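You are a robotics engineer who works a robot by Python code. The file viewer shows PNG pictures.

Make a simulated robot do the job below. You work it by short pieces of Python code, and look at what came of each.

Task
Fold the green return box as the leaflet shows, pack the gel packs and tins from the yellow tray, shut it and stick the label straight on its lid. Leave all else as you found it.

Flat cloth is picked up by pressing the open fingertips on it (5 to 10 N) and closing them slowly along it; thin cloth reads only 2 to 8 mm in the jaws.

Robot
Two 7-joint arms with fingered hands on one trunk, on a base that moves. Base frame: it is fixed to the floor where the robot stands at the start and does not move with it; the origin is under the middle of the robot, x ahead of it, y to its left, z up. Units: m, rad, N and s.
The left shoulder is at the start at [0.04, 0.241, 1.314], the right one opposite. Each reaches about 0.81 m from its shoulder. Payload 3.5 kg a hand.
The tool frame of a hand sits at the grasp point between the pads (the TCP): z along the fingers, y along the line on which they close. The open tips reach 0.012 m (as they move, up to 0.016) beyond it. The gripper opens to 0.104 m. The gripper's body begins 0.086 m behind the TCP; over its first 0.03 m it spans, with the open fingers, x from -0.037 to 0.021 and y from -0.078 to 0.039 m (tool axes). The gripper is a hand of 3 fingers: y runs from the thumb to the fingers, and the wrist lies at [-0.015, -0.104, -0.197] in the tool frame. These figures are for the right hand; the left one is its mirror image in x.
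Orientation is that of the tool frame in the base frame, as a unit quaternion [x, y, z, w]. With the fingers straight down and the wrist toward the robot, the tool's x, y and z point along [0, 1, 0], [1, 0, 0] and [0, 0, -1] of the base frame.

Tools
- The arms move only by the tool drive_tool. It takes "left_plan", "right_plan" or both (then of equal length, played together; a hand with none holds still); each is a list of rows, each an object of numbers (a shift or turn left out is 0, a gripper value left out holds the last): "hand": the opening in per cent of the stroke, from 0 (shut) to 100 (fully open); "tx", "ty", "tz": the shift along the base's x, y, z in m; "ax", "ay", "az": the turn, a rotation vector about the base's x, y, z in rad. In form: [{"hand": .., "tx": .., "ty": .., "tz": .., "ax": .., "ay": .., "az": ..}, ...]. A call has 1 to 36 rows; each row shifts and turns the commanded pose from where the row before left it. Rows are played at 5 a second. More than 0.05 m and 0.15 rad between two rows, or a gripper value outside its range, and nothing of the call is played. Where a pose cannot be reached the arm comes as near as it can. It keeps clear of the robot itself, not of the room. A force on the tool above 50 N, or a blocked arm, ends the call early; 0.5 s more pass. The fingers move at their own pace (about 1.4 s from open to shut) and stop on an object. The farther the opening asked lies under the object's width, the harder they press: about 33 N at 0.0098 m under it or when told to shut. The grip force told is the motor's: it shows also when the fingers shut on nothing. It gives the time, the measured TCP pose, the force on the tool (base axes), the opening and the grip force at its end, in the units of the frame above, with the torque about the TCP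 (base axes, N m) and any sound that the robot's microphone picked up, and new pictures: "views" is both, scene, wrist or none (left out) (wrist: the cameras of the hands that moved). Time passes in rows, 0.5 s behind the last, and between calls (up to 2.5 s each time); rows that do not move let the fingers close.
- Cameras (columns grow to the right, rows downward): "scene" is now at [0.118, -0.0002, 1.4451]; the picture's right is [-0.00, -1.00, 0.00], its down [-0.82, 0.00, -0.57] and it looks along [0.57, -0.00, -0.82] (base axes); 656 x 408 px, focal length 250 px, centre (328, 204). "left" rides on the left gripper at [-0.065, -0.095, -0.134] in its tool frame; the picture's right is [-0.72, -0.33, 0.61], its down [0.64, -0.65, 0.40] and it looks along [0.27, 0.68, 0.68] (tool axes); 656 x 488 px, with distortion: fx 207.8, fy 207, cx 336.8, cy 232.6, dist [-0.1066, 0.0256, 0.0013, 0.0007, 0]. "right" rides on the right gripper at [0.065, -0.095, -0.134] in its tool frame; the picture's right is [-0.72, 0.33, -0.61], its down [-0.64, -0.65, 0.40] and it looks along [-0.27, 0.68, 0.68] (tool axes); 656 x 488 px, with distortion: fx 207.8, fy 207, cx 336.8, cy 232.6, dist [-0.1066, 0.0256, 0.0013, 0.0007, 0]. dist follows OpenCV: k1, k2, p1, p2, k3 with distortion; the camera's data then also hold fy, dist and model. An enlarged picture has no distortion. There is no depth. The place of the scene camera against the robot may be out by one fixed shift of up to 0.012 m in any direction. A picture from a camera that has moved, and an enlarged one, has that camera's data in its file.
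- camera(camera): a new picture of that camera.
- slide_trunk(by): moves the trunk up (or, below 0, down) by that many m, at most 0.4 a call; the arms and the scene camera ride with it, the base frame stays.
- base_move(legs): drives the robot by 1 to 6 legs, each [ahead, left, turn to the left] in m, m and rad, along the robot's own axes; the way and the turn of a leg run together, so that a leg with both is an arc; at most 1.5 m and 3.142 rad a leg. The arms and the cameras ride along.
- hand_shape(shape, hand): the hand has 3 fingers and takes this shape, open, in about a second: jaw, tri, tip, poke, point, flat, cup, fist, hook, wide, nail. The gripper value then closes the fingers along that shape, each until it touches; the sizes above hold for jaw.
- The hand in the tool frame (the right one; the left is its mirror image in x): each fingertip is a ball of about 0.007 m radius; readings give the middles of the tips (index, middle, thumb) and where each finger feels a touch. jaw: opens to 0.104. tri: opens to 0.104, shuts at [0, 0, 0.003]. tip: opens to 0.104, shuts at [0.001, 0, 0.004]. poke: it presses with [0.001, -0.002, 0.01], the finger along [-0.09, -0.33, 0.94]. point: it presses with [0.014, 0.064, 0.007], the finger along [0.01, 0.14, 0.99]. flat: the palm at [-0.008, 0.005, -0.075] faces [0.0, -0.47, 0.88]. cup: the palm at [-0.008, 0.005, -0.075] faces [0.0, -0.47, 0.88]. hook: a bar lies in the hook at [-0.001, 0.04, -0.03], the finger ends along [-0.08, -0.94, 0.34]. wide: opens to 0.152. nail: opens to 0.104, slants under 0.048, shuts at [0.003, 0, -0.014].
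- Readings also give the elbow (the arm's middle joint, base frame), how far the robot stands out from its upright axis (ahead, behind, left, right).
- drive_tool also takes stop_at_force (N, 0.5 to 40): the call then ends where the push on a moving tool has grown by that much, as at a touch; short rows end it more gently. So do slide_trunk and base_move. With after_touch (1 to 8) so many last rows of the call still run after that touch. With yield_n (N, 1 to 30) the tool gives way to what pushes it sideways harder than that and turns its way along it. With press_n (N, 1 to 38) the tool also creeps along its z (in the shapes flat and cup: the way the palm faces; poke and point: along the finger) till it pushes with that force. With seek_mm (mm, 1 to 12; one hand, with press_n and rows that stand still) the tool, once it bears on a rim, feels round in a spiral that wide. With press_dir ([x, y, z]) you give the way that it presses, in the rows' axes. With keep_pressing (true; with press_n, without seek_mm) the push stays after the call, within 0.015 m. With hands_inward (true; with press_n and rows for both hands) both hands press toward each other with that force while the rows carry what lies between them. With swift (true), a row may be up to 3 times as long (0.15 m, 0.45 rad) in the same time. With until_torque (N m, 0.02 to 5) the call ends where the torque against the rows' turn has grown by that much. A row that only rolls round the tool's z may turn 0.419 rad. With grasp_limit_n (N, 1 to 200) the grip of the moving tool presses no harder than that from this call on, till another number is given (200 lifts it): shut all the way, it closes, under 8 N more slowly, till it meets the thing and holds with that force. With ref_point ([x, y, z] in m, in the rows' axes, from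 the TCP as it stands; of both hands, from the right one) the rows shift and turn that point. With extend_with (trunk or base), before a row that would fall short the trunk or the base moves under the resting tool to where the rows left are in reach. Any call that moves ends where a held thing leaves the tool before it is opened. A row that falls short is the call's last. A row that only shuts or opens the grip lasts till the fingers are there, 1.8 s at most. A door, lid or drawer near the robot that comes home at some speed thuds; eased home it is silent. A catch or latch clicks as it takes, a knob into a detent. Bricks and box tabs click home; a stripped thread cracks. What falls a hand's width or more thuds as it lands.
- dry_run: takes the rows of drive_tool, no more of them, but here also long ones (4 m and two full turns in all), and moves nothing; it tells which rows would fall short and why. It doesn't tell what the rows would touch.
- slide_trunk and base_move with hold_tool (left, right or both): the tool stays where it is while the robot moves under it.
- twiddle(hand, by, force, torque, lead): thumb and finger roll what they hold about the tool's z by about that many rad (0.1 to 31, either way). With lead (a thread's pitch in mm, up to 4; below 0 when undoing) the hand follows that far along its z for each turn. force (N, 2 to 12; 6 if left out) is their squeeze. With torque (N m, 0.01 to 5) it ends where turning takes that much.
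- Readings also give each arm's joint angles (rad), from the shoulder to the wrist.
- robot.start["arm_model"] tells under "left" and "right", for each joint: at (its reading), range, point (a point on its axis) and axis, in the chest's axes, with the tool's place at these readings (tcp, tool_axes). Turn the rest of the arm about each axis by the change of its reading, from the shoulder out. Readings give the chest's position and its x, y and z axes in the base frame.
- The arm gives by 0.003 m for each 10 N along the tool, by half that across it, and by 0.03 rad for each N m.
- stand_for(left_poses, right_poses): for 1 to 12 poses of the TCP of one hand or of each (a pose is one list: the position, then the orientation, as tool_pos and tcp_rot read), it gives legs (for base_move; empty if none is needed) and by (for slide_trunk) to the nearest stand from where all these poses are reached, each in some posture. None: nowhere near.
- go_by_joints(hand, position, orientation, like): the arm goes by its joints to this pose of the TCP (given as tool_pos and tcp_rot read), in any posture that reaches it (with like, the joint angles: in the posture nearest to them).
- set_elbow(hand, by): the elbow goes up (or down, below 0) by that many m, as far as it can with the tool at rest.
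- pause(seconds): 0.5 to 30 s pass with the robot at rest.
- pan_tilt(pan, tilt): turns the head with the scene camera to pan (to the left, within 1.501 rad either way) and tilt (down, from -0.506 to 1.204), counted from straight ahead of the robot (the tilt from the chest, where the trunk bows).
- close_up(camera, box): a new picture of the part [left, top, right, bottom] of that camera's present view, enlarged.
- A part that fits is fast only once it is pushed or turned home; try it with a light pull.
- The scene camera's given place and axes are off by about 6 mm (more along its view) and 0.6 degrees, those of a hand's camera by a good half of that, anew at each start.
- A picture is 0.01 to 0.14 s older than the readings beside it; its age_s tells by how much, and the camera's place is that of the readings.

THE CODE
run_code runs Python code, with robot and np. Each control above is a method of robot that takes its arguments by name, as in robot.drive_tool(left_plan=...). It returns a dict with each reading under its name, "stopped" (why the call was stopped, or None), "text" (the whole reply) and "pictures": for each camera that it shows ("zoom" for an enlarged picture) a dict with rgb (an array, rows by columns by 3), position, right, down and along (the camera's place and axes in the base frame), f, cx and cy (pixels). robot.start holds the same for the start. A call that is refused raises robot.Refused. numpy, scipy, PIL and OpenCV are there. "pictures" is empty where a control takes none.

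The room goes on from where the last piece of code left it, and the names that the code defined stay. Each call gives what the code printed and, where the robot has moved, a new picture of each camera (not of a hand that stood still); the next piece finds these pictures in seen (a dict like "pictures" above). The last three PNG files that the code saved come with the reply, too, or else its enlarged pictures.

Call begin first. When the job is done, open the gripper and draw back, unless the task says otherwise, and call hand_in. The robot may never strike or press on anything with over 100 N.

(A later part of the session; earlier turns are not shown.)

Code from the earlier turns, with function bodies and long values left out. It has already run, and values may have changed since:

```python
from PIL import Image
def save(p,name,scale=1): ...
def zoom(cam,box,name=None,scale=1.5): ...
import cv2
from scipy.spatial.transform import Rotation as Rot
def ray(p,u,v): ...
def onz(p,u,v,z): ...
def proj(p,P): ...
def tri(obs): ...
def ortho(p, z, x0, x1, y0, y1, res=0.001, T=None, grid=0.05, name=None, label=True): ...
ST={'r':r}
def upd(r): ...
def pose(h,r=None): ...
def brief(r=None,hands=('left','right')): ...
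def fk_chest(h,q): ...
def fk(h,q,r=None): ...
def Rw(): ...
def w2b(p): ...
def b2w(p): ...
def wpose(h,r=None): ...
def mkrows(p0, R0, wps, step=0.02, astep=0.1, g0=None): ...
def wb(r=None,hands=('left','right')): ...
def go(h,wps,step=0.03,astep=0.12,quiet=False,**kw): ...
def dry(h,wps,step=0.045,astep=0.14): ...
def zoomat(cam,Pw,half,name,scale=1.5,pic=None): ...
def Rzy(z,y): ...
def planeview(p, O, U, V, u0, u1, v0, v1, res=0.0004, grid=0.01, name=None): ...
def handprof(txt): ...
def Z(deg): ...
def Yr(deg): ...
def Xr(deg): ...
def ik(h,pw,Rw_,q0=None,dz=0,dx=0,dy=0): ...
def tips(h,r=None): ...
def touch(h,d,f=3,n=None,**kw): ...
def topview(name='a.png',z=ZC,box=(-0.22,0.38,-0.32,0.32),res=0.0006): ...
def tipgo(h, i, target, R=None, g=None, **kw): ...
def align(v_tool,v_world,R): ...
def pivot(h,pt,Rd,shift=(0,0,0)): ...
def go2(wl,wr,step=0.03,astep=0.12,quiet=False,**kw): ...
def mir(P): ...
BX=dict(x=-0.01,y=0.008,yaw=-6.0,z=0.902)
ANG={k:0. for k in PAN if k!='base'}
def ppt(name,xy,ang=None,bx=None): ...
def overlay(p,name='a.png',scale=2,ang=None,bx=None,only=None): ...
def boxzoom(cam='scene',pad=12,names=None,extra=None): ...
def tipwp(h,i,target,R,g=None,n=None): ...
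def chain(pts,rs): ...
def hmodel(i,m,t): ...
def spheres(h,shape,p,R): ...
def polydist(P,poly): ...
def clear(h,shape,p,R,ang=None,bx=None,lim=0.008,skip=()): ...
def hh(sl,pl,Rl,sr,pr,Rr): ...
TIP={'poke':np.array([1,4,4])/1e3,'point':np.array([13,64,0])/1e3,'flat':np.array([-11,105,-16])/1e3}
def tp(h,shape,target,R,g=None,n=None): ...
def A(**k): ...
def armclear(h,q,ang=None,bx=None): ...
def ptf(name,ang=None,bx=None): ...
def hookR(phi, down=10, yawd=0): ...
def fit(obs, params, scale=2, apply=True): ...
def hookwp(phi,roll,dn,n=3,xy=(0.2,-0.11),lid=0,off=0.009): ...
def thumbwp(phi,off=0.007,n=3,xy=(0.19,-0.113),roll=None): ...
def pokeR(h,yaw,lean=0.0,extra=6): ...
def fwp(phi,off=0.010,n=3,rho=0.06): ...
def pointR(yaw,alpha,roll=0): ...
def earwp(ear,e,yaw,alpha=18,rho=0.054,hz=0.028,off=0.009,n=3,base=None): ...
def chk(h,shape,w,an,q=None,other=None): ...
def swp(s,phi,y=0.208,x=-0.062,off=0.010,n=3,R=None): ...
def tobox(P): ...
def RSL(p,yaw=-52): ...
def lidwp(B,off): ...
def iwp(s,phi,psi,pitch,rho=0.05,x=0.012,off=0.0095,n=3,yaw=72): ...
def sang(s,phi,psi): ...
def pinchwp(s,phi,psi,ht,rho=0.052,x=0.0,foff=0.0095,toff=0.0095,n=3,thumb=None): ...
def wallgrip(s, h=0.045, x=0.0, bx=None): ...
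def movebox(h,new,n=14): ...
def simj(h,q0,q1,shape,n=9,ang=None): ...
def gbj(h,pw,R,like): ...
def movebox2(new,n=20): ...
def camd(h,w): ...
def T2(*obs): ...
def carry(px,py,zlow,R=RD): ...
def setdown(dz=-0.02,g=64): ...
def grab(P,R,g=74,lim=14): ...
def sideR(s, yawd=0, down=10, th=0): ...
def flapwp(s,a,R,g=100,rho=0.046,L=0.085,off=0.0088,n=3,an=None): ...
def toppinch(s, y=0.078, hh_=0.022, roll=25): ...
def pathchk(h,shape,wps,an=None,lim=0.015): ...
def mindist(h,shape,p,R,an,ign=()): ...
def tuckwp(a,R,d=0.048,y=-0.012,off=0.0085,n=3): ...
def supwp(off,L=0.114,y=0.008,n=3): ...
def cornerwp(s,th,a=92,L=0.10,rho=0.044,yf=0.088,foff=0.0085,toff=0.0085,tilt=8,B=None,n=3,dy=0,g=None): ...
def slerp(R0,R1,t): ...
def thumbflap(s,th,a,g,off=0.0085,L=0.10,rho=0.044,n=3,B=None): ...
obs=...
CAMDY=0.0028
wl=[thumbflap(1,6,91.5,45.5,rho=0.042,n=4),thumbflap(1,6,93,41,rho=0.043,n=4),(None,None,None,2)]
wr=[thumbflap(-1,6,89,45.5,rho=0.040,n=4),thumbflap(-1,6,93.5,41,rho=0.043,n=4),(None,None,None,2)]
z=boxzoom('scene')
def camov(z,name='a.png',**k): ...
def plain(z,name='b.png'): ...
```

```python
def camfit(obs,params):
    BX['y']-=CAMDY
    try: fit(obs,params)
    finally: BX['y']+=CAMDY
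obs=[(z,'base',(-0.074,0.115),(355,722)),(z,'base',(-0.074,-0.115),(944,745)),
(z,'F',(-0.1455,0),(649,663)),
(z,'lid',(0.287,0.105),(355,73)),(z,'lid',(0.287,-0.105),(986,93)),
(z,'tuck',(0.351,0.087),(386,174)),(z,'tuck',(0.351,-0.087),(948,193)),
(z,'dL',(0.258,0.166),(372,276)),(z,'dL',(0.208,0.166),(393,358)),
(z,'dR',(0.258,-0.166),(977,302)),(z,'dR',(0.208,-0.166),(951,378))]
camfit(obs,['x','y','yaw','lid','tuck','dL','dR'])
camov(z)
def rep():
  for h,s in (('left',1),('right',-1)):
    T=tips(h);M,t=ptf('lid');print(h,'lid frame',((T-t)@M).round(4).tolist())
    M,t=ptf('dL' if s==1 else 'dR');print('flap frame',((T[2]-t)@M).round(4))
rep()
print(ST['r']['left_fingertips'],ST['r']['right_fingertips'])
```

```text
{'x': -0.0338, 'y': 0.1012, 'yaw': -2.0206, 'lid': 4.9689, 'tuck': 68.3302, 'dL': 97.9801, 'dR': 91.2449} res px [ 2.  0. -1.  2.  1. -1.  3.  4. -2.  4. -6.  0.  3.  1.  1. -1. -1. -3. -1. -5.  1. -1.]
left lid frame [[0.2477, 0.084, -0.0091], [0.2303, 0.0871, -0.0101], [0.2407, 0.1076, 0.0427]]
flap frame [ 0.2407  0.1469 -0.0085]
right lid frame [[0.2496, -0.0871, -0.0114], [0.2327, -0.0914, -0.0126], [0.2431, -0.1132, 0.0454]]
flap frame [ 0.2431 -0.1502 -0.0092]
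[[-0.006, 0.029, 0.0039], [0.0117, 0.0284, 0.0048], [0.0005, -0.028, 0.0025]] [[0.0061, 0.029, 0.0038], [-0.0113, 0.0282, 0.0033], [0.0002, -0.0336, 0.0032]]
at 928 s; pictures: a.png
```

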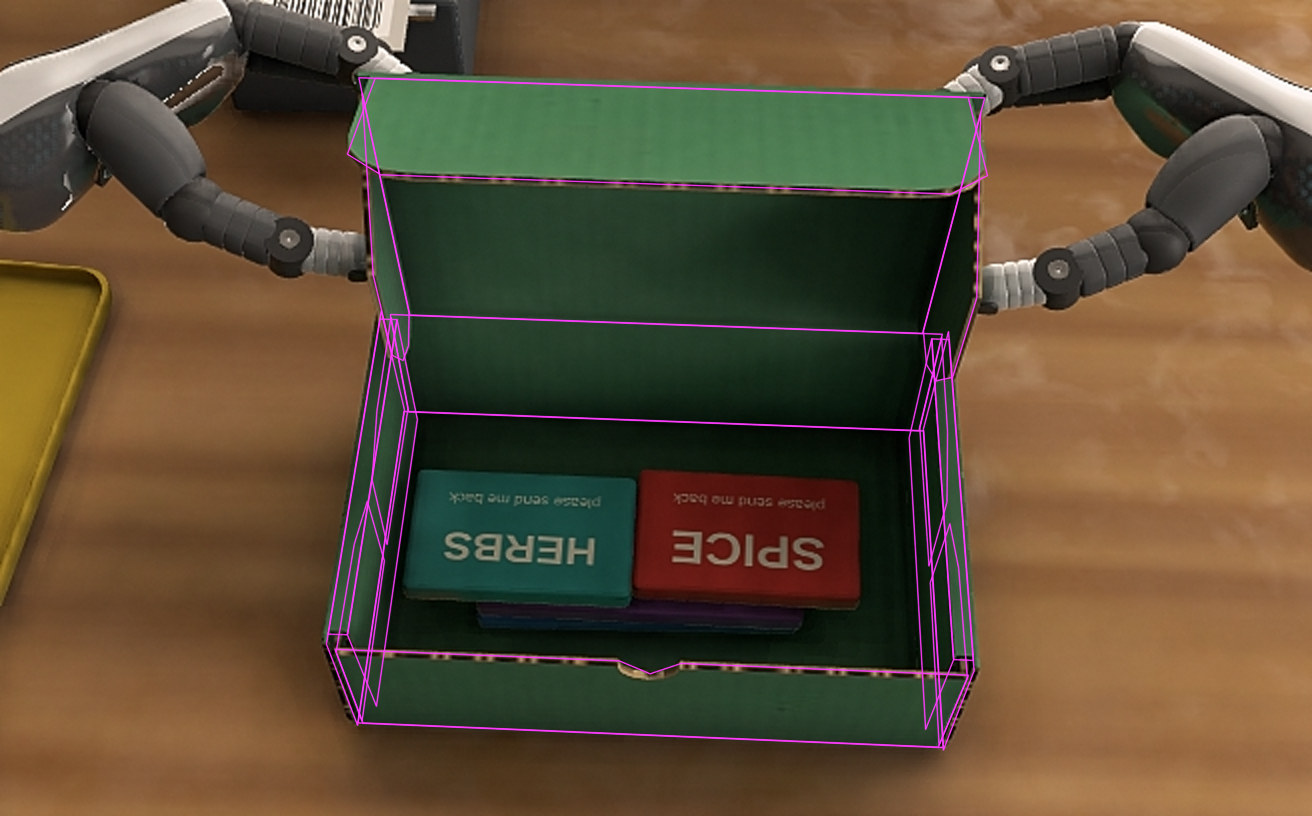

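```python
def hingerot(h,dth,dy=0,dL=0,n=6,frac=(0.5,1.0)):
    p,R=wpose(h);M,t=ptf('lid');H=ppt('lid',[0.143,0]);ax=-M[:,1];out=[]
    for f in frac:
        Rd=Rot.from_rotvec(ax*np.radians(dth*f))
        out.append((H+Rd.apply(p-H+M[:,0]*dL*f)+M[:,1]*dy*f,Rd*R,None,n))
    return out
wl=hingerot('left',15,dy=0.002,dL=-0.0015)+[(None,None,None,3)]
wr=hingerot('right',15,dy=0.0015,dL=-0.0015)+[(None,None,None,3)]
print(wl[1][0],wr[1][0])
r=go2(wl,wr,stop_at_force=6)
ANG['lid']+=15;ANG['dL']=95;ANG['dR']=93
z=boxzoom('scene');camov(z);plain(z);rep()
```

```text
[-0.0004  0.2044  1.0587] [-0.0057  0.0014  1.0613]
left W [-0.0011  0.2071  1.0601] z [-0.29 -0.89 -0.34] y [ 0.86 -0.4   0.31] Fw [-0.   0.7  0.9] w 0.0428 gf 0.1 jaw q [0.576, 0.513, -0.712, 1.079, 2.377, -1.005, -0.712]
right W [-0.007   0.0012  1.0605] z [-0.25  0.91 -0.34] y [0.88 0.36 0.31] Fw [ 0.3 -1.2  1.4] w 0.0379 gf 0.7 jaw q [0.414, 0.478, -0.45, 1.216, 2.147, -1.009, -0.581]
  > left_mean force: [-0.7, 0.97, 0.33]
  > left_touch: [-, -, [-0.0024, -0.0306, 0.0102]]
  > right_mean force: [1.33, -0.91, 1.42]
  > right_touch: [[0.0075, 0.0183, 0.0062], -, [0.0021, -0.0278, 0.0099]]
left lid frame [[0.2478, 0.0886, -0.0089], [0.2303, 0.0918, -0.0098], [0.2413, 0.1124, 0.0453]]
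flap frame [ 0.2413  0.1494 -0.0113]
right lid frame [[0.2487, -0.0877, -0.0051], [0.2311, -0.0918, -0.0083], [0.2417, -0.1107, 0.0412]]
flap frame [ 0.2417 -0.1459 -0.0079]
at 931 s; pictures: scene, right, left, a.png, b.png
```

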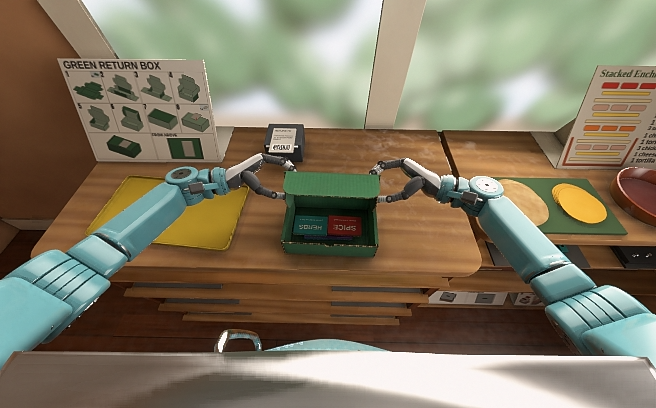

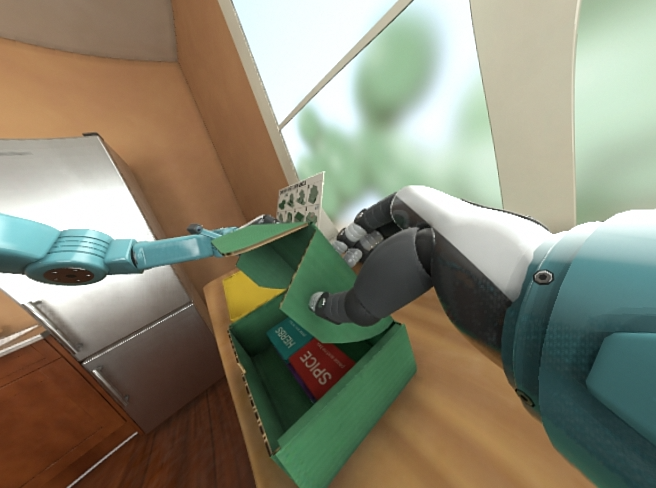

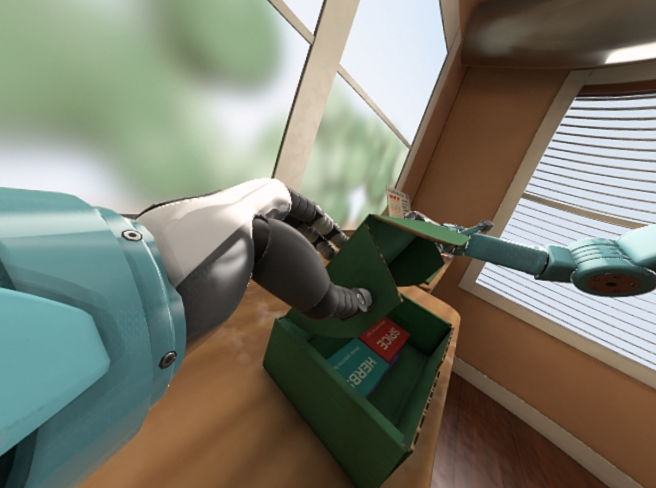

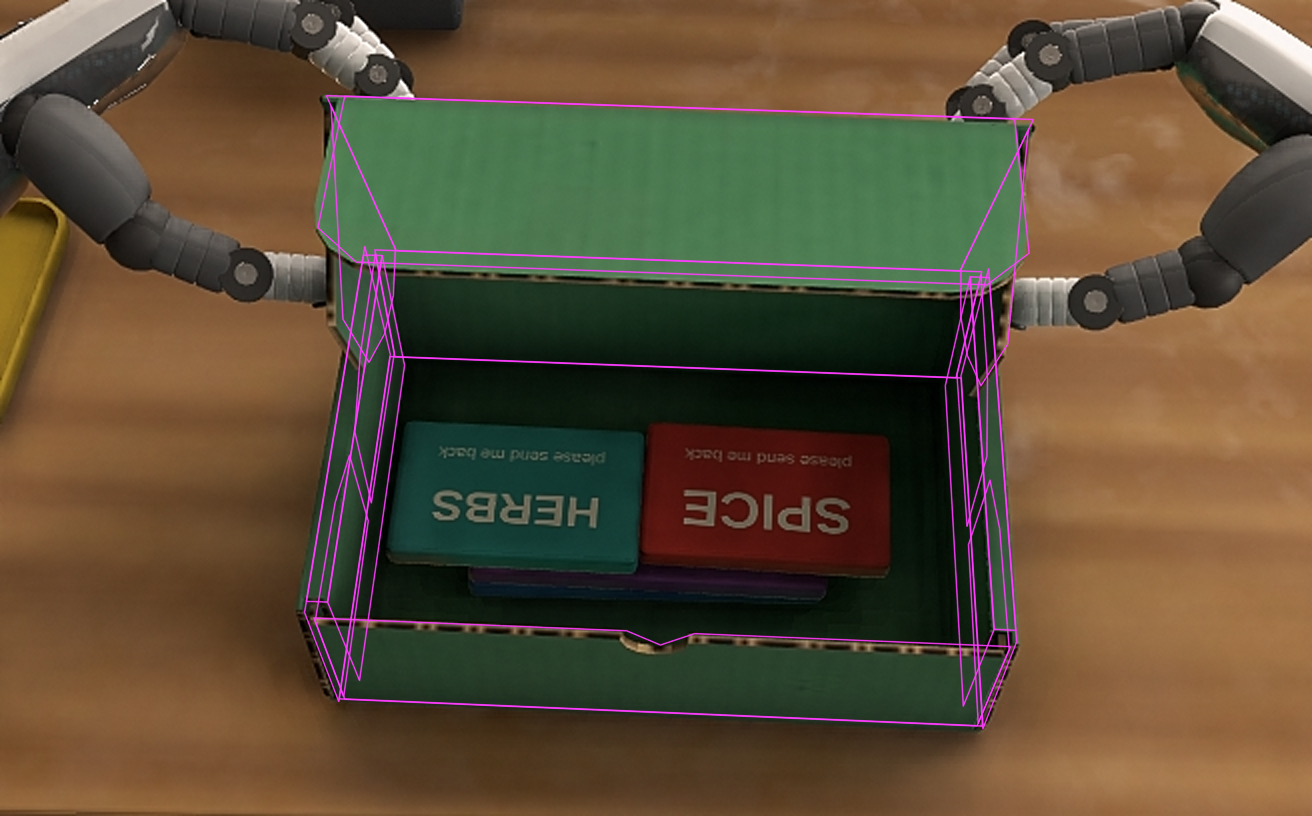

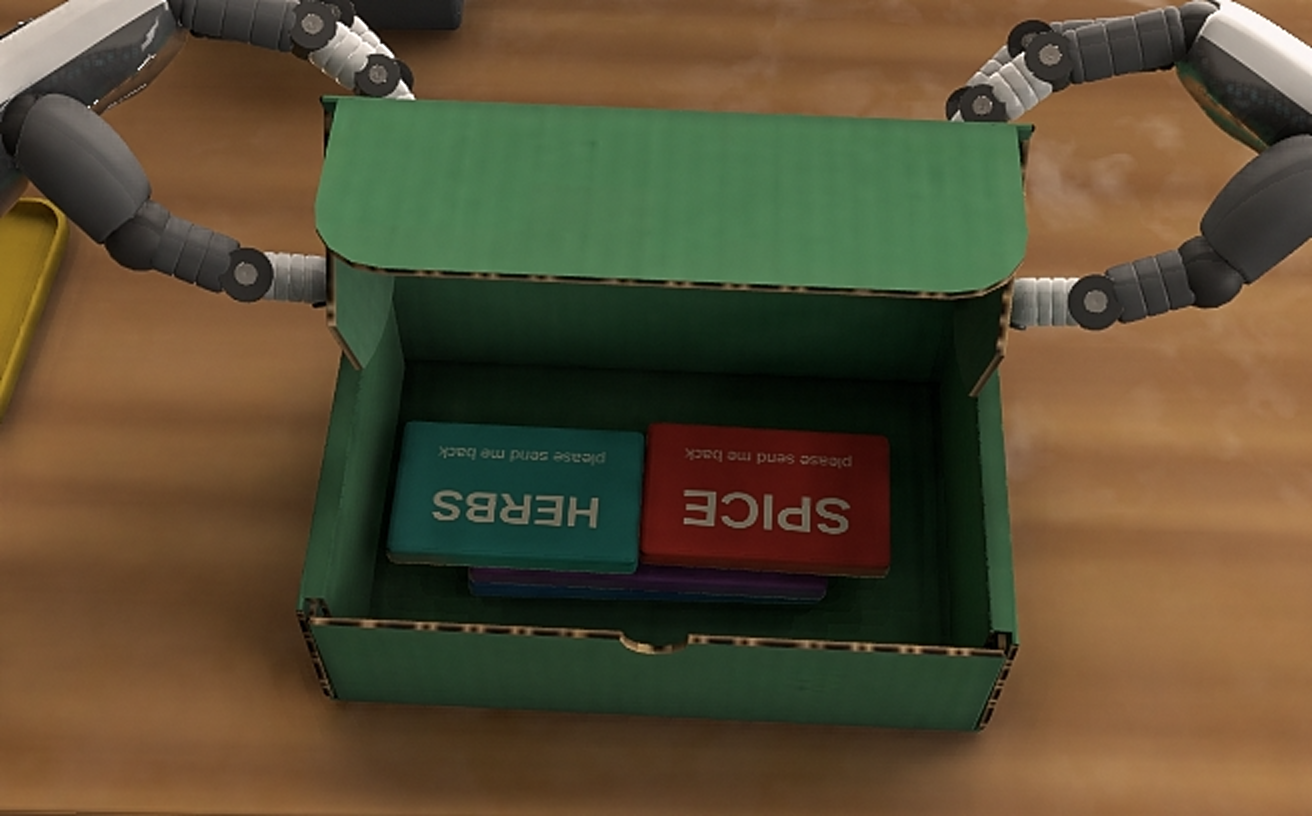

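```python
ANG['lid']=21.5
wl=hingerot('left',14,dy=-0.002,dL=-0.0015)+[(None,None,None,3)]
wr=hingerot('right',14,dy=0.0,dL=-0.0015)+[(None,None,None,3)]
r=go2(wl,wr,stop_at_force=6)
ANG['lid']+=14;ANG['dL']=94;ANG['dR']=94
z=boxzoom('scene');camov(z);plain(z);rep()
```

```text
left W [-0.019   0.2035  1.0443] z [-0.21 -0.9  -0.39] y [ 0.76 -0.4   0.51] Fw [ 1.4  2.1 -0.4] w 0.0432 gf 0.0 jaw q [0.482, 0.494, -0.642, 1.103, 2.414, -1.038, -1.019]
right W [-0.027   0.0046  1.0466] z [-0.16  0.9  -0.4 ] y [0.78 0.36 0.51] Fw [ 1.1 -2.4  1.8] w 0.0382 gf 0.8 jaw q [0.312, 0.435, -0.361, 1.248, 2.157, -1.042, -0.881]
  > left_mean force: [-0.21, 1.09, 0.21]
  > left_touch: [-, -, [-0.0018, -0.0276, 0.0086]]
  > right_mean force: [1.71, -1.61, 2.09]
  > right_touch: [[0.0071, 0.0189, 0.0058], -, [0.0013, -0.0271, 0.0091]]
left lid frame [[0.2446, 0.0844, -0.0125], [0.2272, 0.0875, -0.013], [0.2395, 0.109, 0.0408]]
flap frame [ 0.2395  0.1454 -0.0068]
right lid frame [[0.2482, -0.0851, -0.0079], [0.2306, -0.0893, -0.0107], [0.2423, -0.1081, 0.0386]]
flap frame [ 0.2423 -0.1433 -0.0057]
at 935 s; pictures: scene, right, left, a.png, b.png
```

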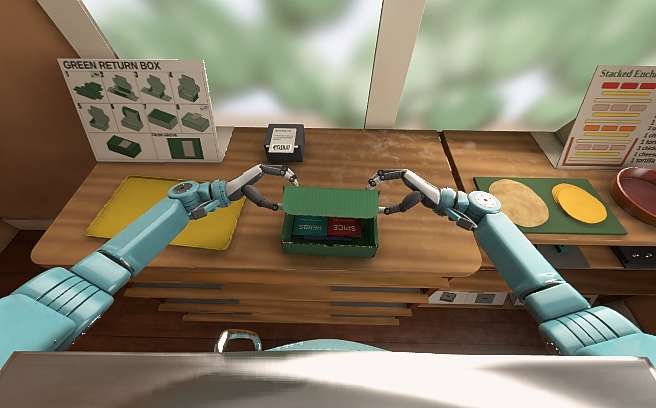

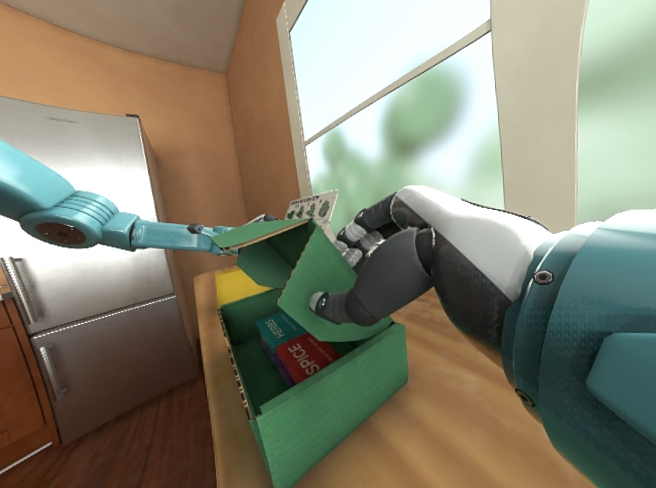

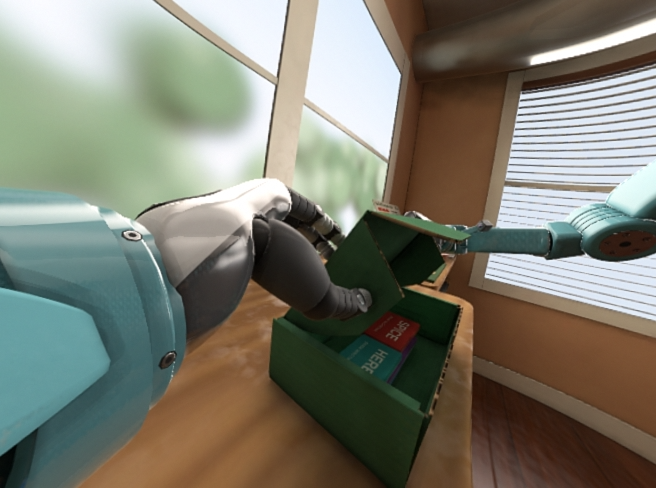

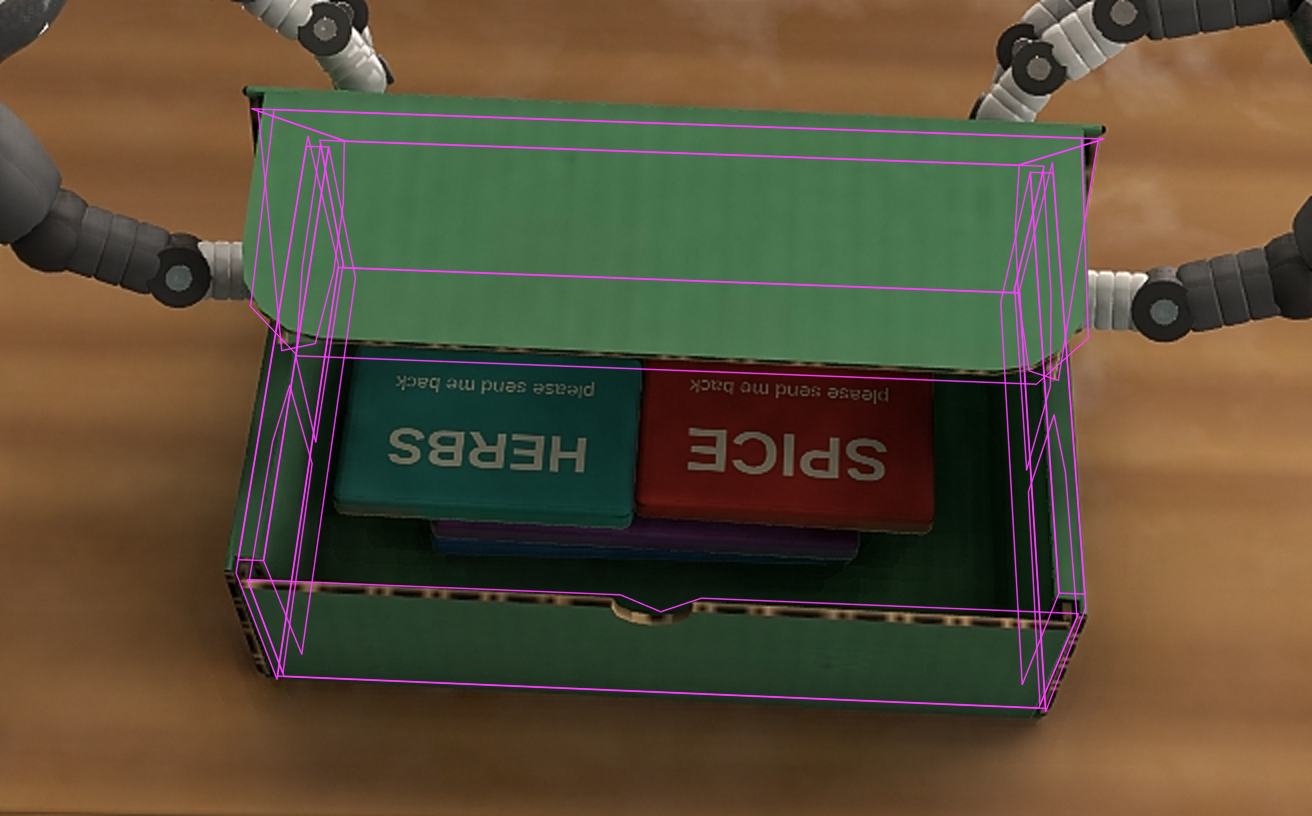

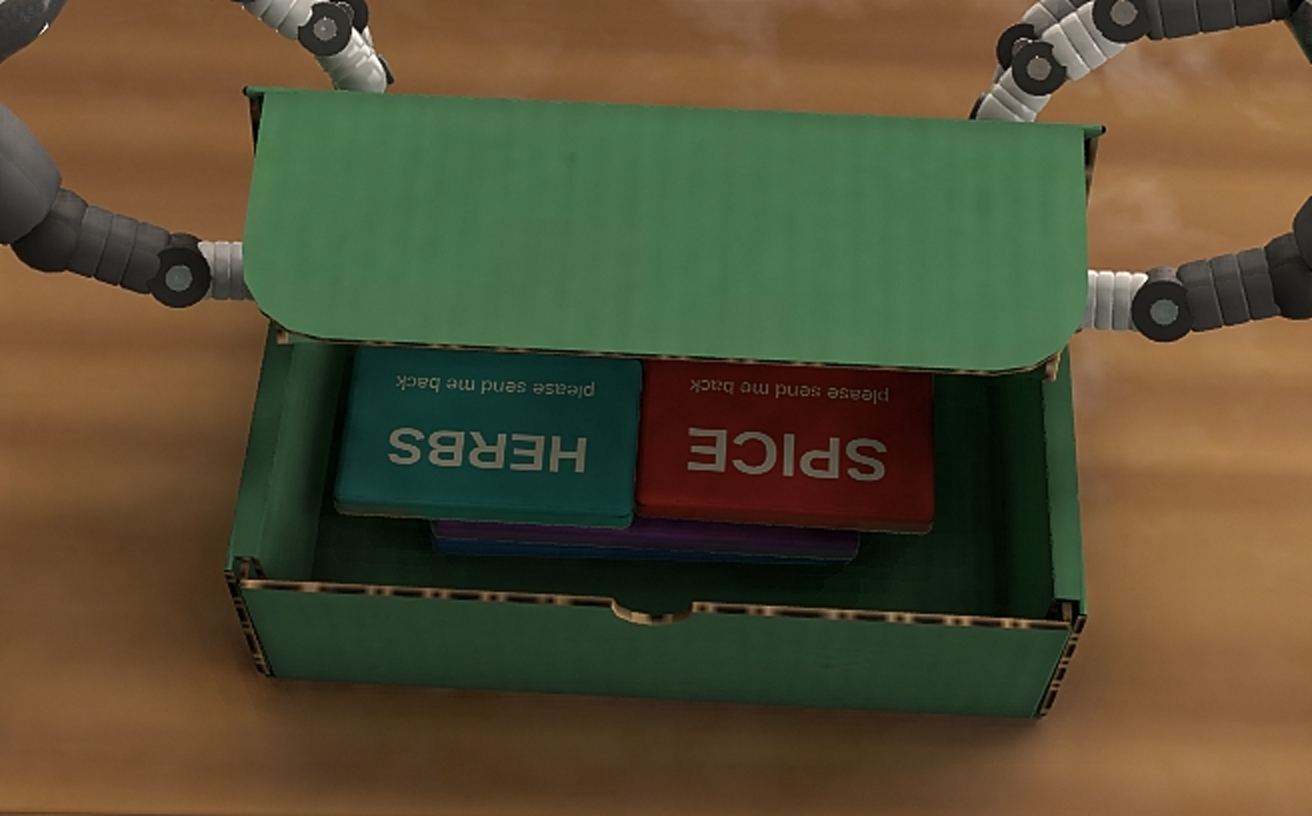

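```python
obs=[(z,'base',(-0.074,0.115),(268,676)),(z,'base',(-0.074,-0.115),(1041,717)),
(z,'F',(-0.1455,0),(652,602)),
(z,'lid',(0.287,0.105),(246,90)),(z,'lid',(0.287,-0.105),(1104,129)),
(z,'tuck',(0.351,0.087),(291,335)),(z,'tuck',(0.351,-0.087),(1036,373)),
(z,'dL',(0.208,0.166),(282,342)),(z,'dR',(0.208,-0.166),(1052,377))]
camfit(obs,['x','y','yaw','lid','tuck','dL','dR']);rep()
wl=hingerot('left',12,dy=0,dL=-0.0005)+[(None,None,None,3)]
wr=hingerot('right',12,dy=0.0,dL=-0.0005)+[(None,None,None,3)]
r=go2(wl,wr,stop_at_force=6)
ANG['lid']+=12
z=boxzoom('scene');camov(z);rep()
zl=boxzoom('left');zr=boxzoom('right');save(zl,'l.png',1.5);save(zr,'r.png',1.5)
```

```text
{'x': -0.036, 'y': 0.102, 'yaw': -2.6948, 'lid': 33.6013, 'tuck': 68.12, 'dL': 86.5609, 'dR': 87.6185} res px [ 3.  2. -1.  2.  2.  1.  3.  2. -2.  1. -2.  1. -3. -1.  0. -5.  0. -2.]
left lid frame [[0.2443, 0.084, -0.0102], [0.2269, 0.0873, -0.0113], [0.2376, 0.1081, 0.0431]]
flap frame [ 0.2376  0.1482 -0.0005]
right lid frame [[0.2467, -0.0855, -0.0072], [0.2291, -0.0895, -0.0106], [0.2391, -0.1089, 0.0389]]
flap frame [ 0.2391 -0.144  -0.0023]
left W [-0.0329  0.2043  1.0286] z [-0.12 -0.9  -0.41] y [ 0.63 -0.39  0.67] Fw [0.3 1.6 1.2] w 0.0411 gf 0.0 jaw q [0.412, 0.447, -0.557, 1.072, 2.414, -1.117, -1.286]
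right W [-0.0398  0.0031  1.0311] z [-0.07  0.9  -0.43] y [0.66 0.36 0.66] Fw [ 1.2 -1.8  0.6] w 0.0384 gf 1.2 jaw q [0.257, 0.401, -0.314, 1.232, 2.197, -1.094, -1.162]
  > left_mean force: [-0.36, 1.65, 0.38]
  > left_touch: [-, -, [-0.0022, -0.0262, 0.0084]]
  > right_mean force: [1.28, -0.87, 1.27]
  > right_touch: [[0.0066, 0.0189, 0.0066], -, [0.0025, -0.029, 0.0105]]
left lid frame [[0.2439, 0.0842, -0.0096], [0.2265, 0.0875, -0.0107], [0.2366, 0.1071, 0.0437]]
flap frame [0.2366 0.1487 0.0005]
right lid frame [[0.2443, -0.0874, -0.009], [0.2273, -0.0916, -0.0112], [0.2368, -0.1115, 0.0397]]
flap frame [ 0.2368 -0.1449 -0.0048]
at 938 s; pictures: scene, right, left, a.png, l.png, r.png
```

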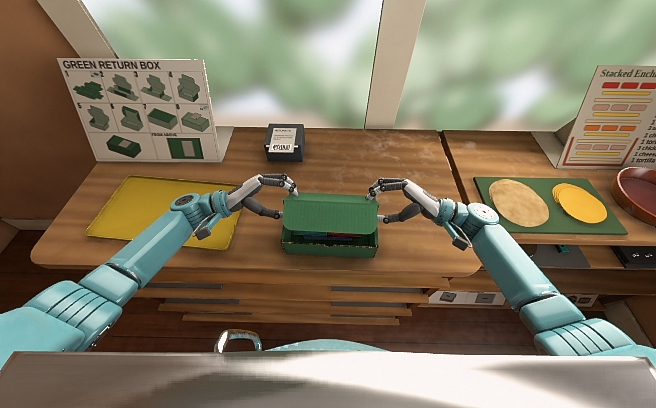

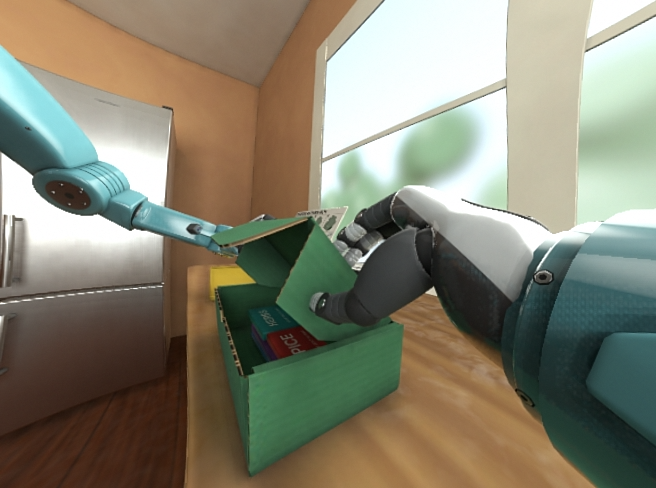

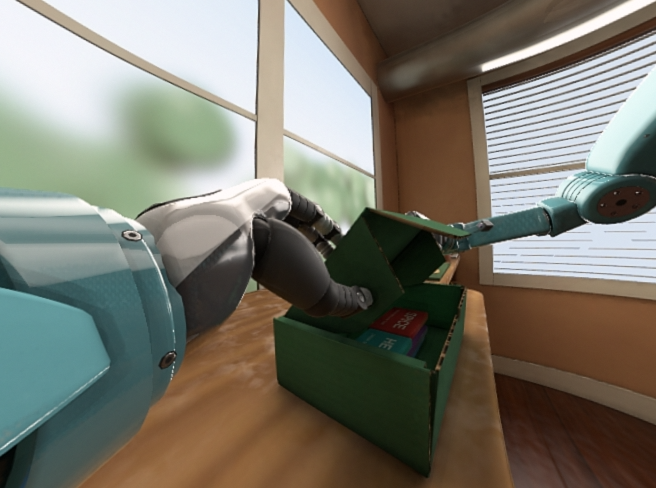

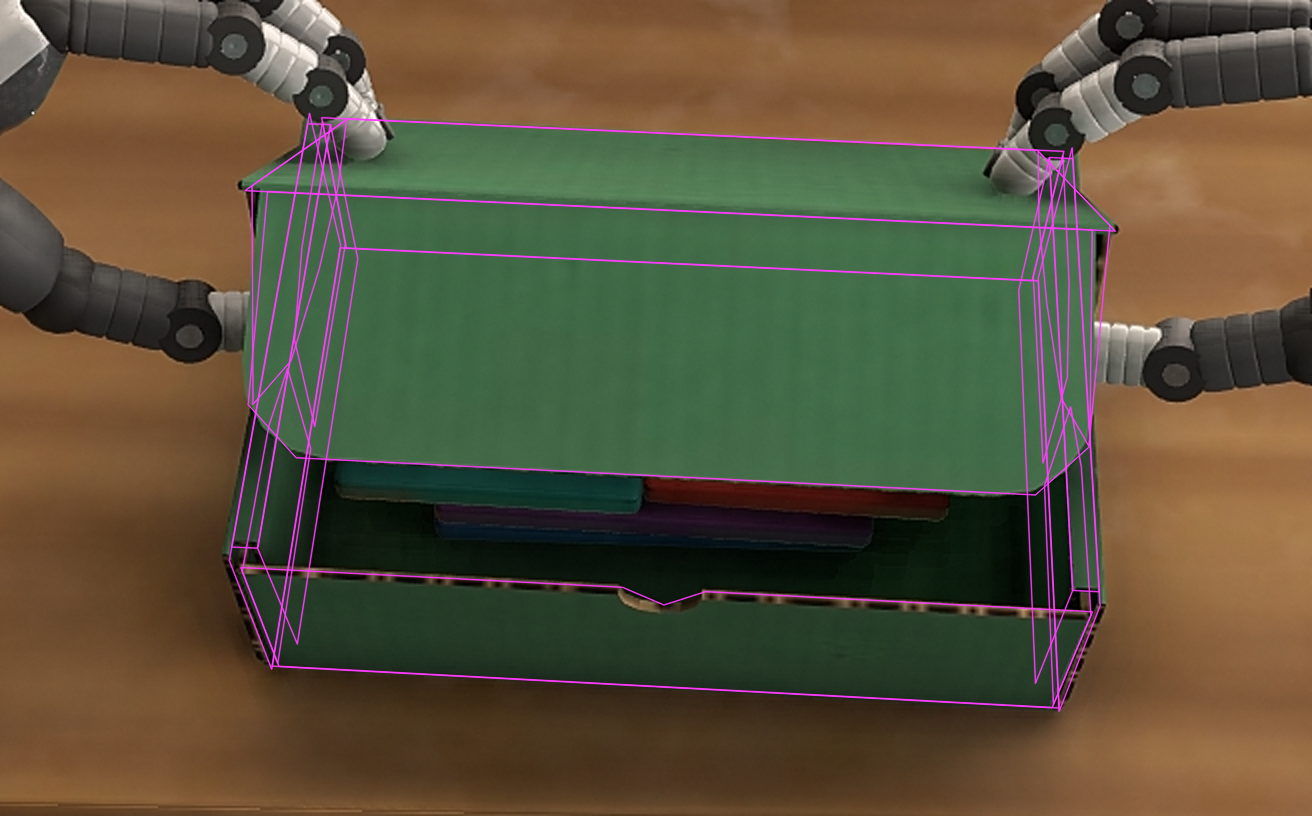

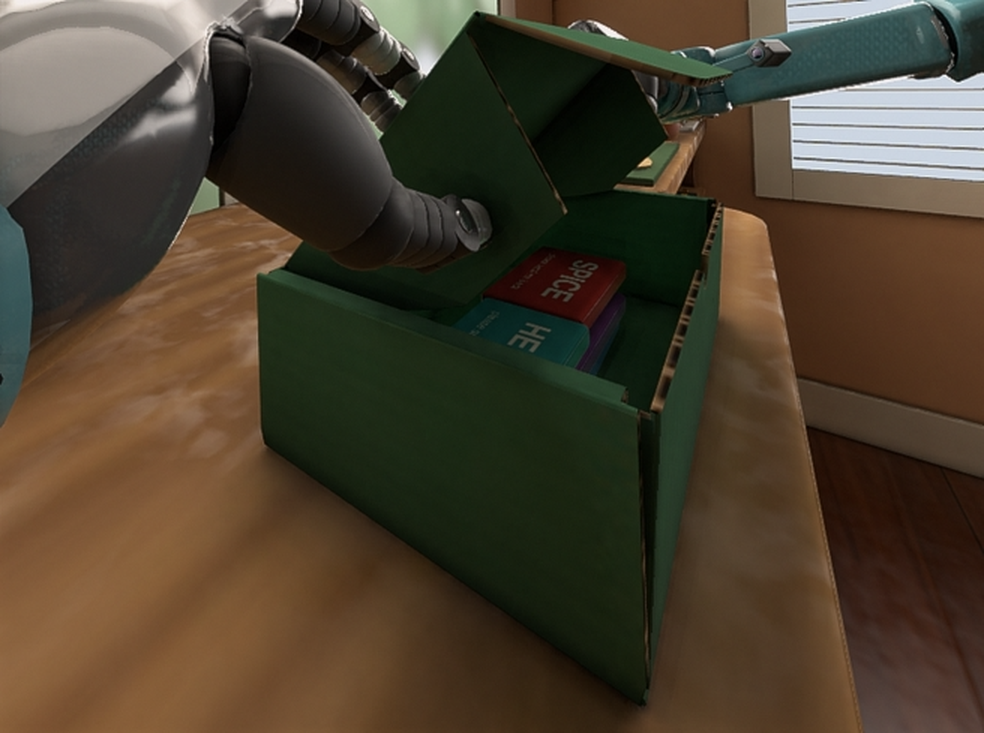

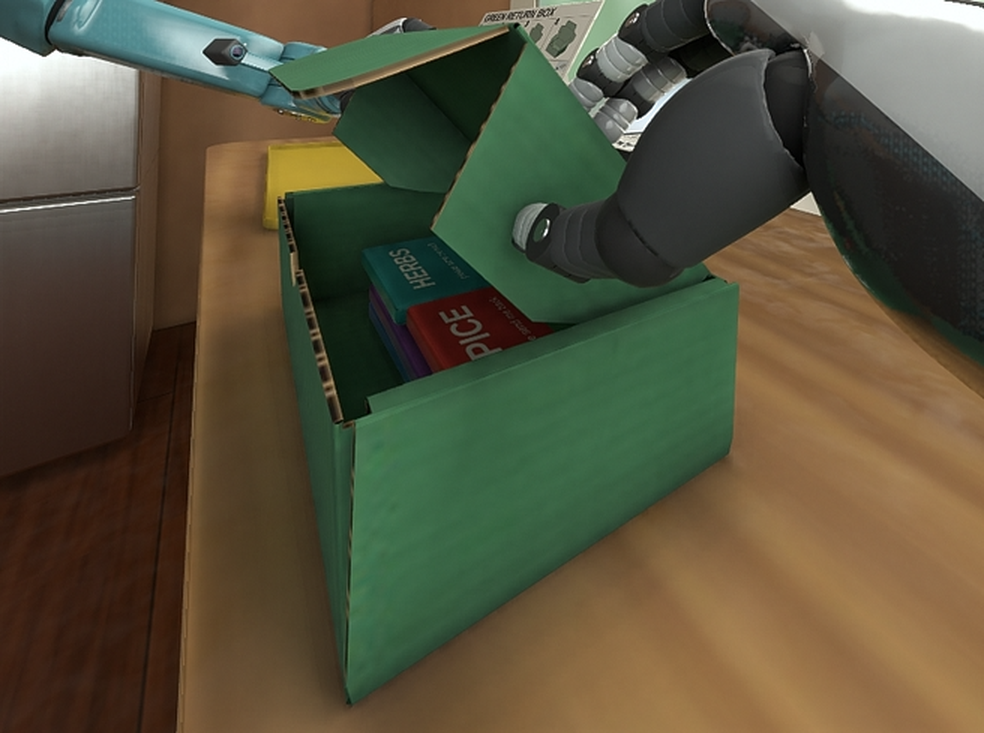

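```python
ANG['dL']=ANG['dR']=95
wl=hingerot('left',8,dy=0,dL=0,n=5)+[(None,None,None,3)]
wr=hingerot('right',8,dy=0.0,dL=0,n=5)+[(None,None,None,3)]
r=go2(wl,wr,stop_at_force=6)
ANG['lid']+=8
z=boxzoom('scene');camov(z);rep()
zl=boxzoom('left');zr=boxzoom('right');save(zl,'l.png',1.5);save(zr,'r.png',1.5)
print(TIP)
```

```text
left W [-0.0399  0.205   1.0174] z [-0.07 -0.91 -0.42] y [ 0.54 -0.39  0.75] Fw [-0.1  1.  -0.7] w 0.043 gf 0.1 jaw q [0.396, 0.405, -0.511, 1.0, 2.412, -1.204, -1.466]
right W [-0.0471  0.0035  1.0178] z [-0.01  0.9  -0.44] y [0.57 0.37 0.74] Fw [ 0.7 -1.3  1.8] w 0.0384 gf 0.5 jaw q [0.237, 0.363, -0.274, 1.182, 2.204, -1.164, -1.347]
  > left_mean force: [-0.55, 1.04, -0.13]
  > left_touch: [-, -, [-0.0022, -0.0278, 0.0091]]
  > right_mean force: [1.13, -1.24, 1.5]
  > right_touch: [[0.0066, 0.0207, 0.0061], -, [0.0021, -0.027, 0.0096]]
left lid frame [[0.2437, 0.0846, -0.0098], [0.2263, 0.0878, -0.0109], [0.2363, 0.1085, 0.0429]]
flap frame [ 0.2363  0.1475 -0.0073]
right lid frame [[0.2426, -0.0874, -0.0074], [0.2255, -0.0916, -0.0095], [0.2357, -0.1112, 0.04]]
flap frame [ 0.2357 -0.1443 -0.0097]
{'poke': array([0.001, 0.004, 0.004]), 'point': array([0.013, 0.064, 0.   ]), 'flat': array([-0.011,  0.105, -0.016]), 'jaw100': array([-0.0025,  0.059 ,  0.0035]), 'jaw50': array([-0.0025,  0.033 ,  0.004 ])}
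at 941 s; pictures: scene, right, left, a.png, l.png, r.png
```

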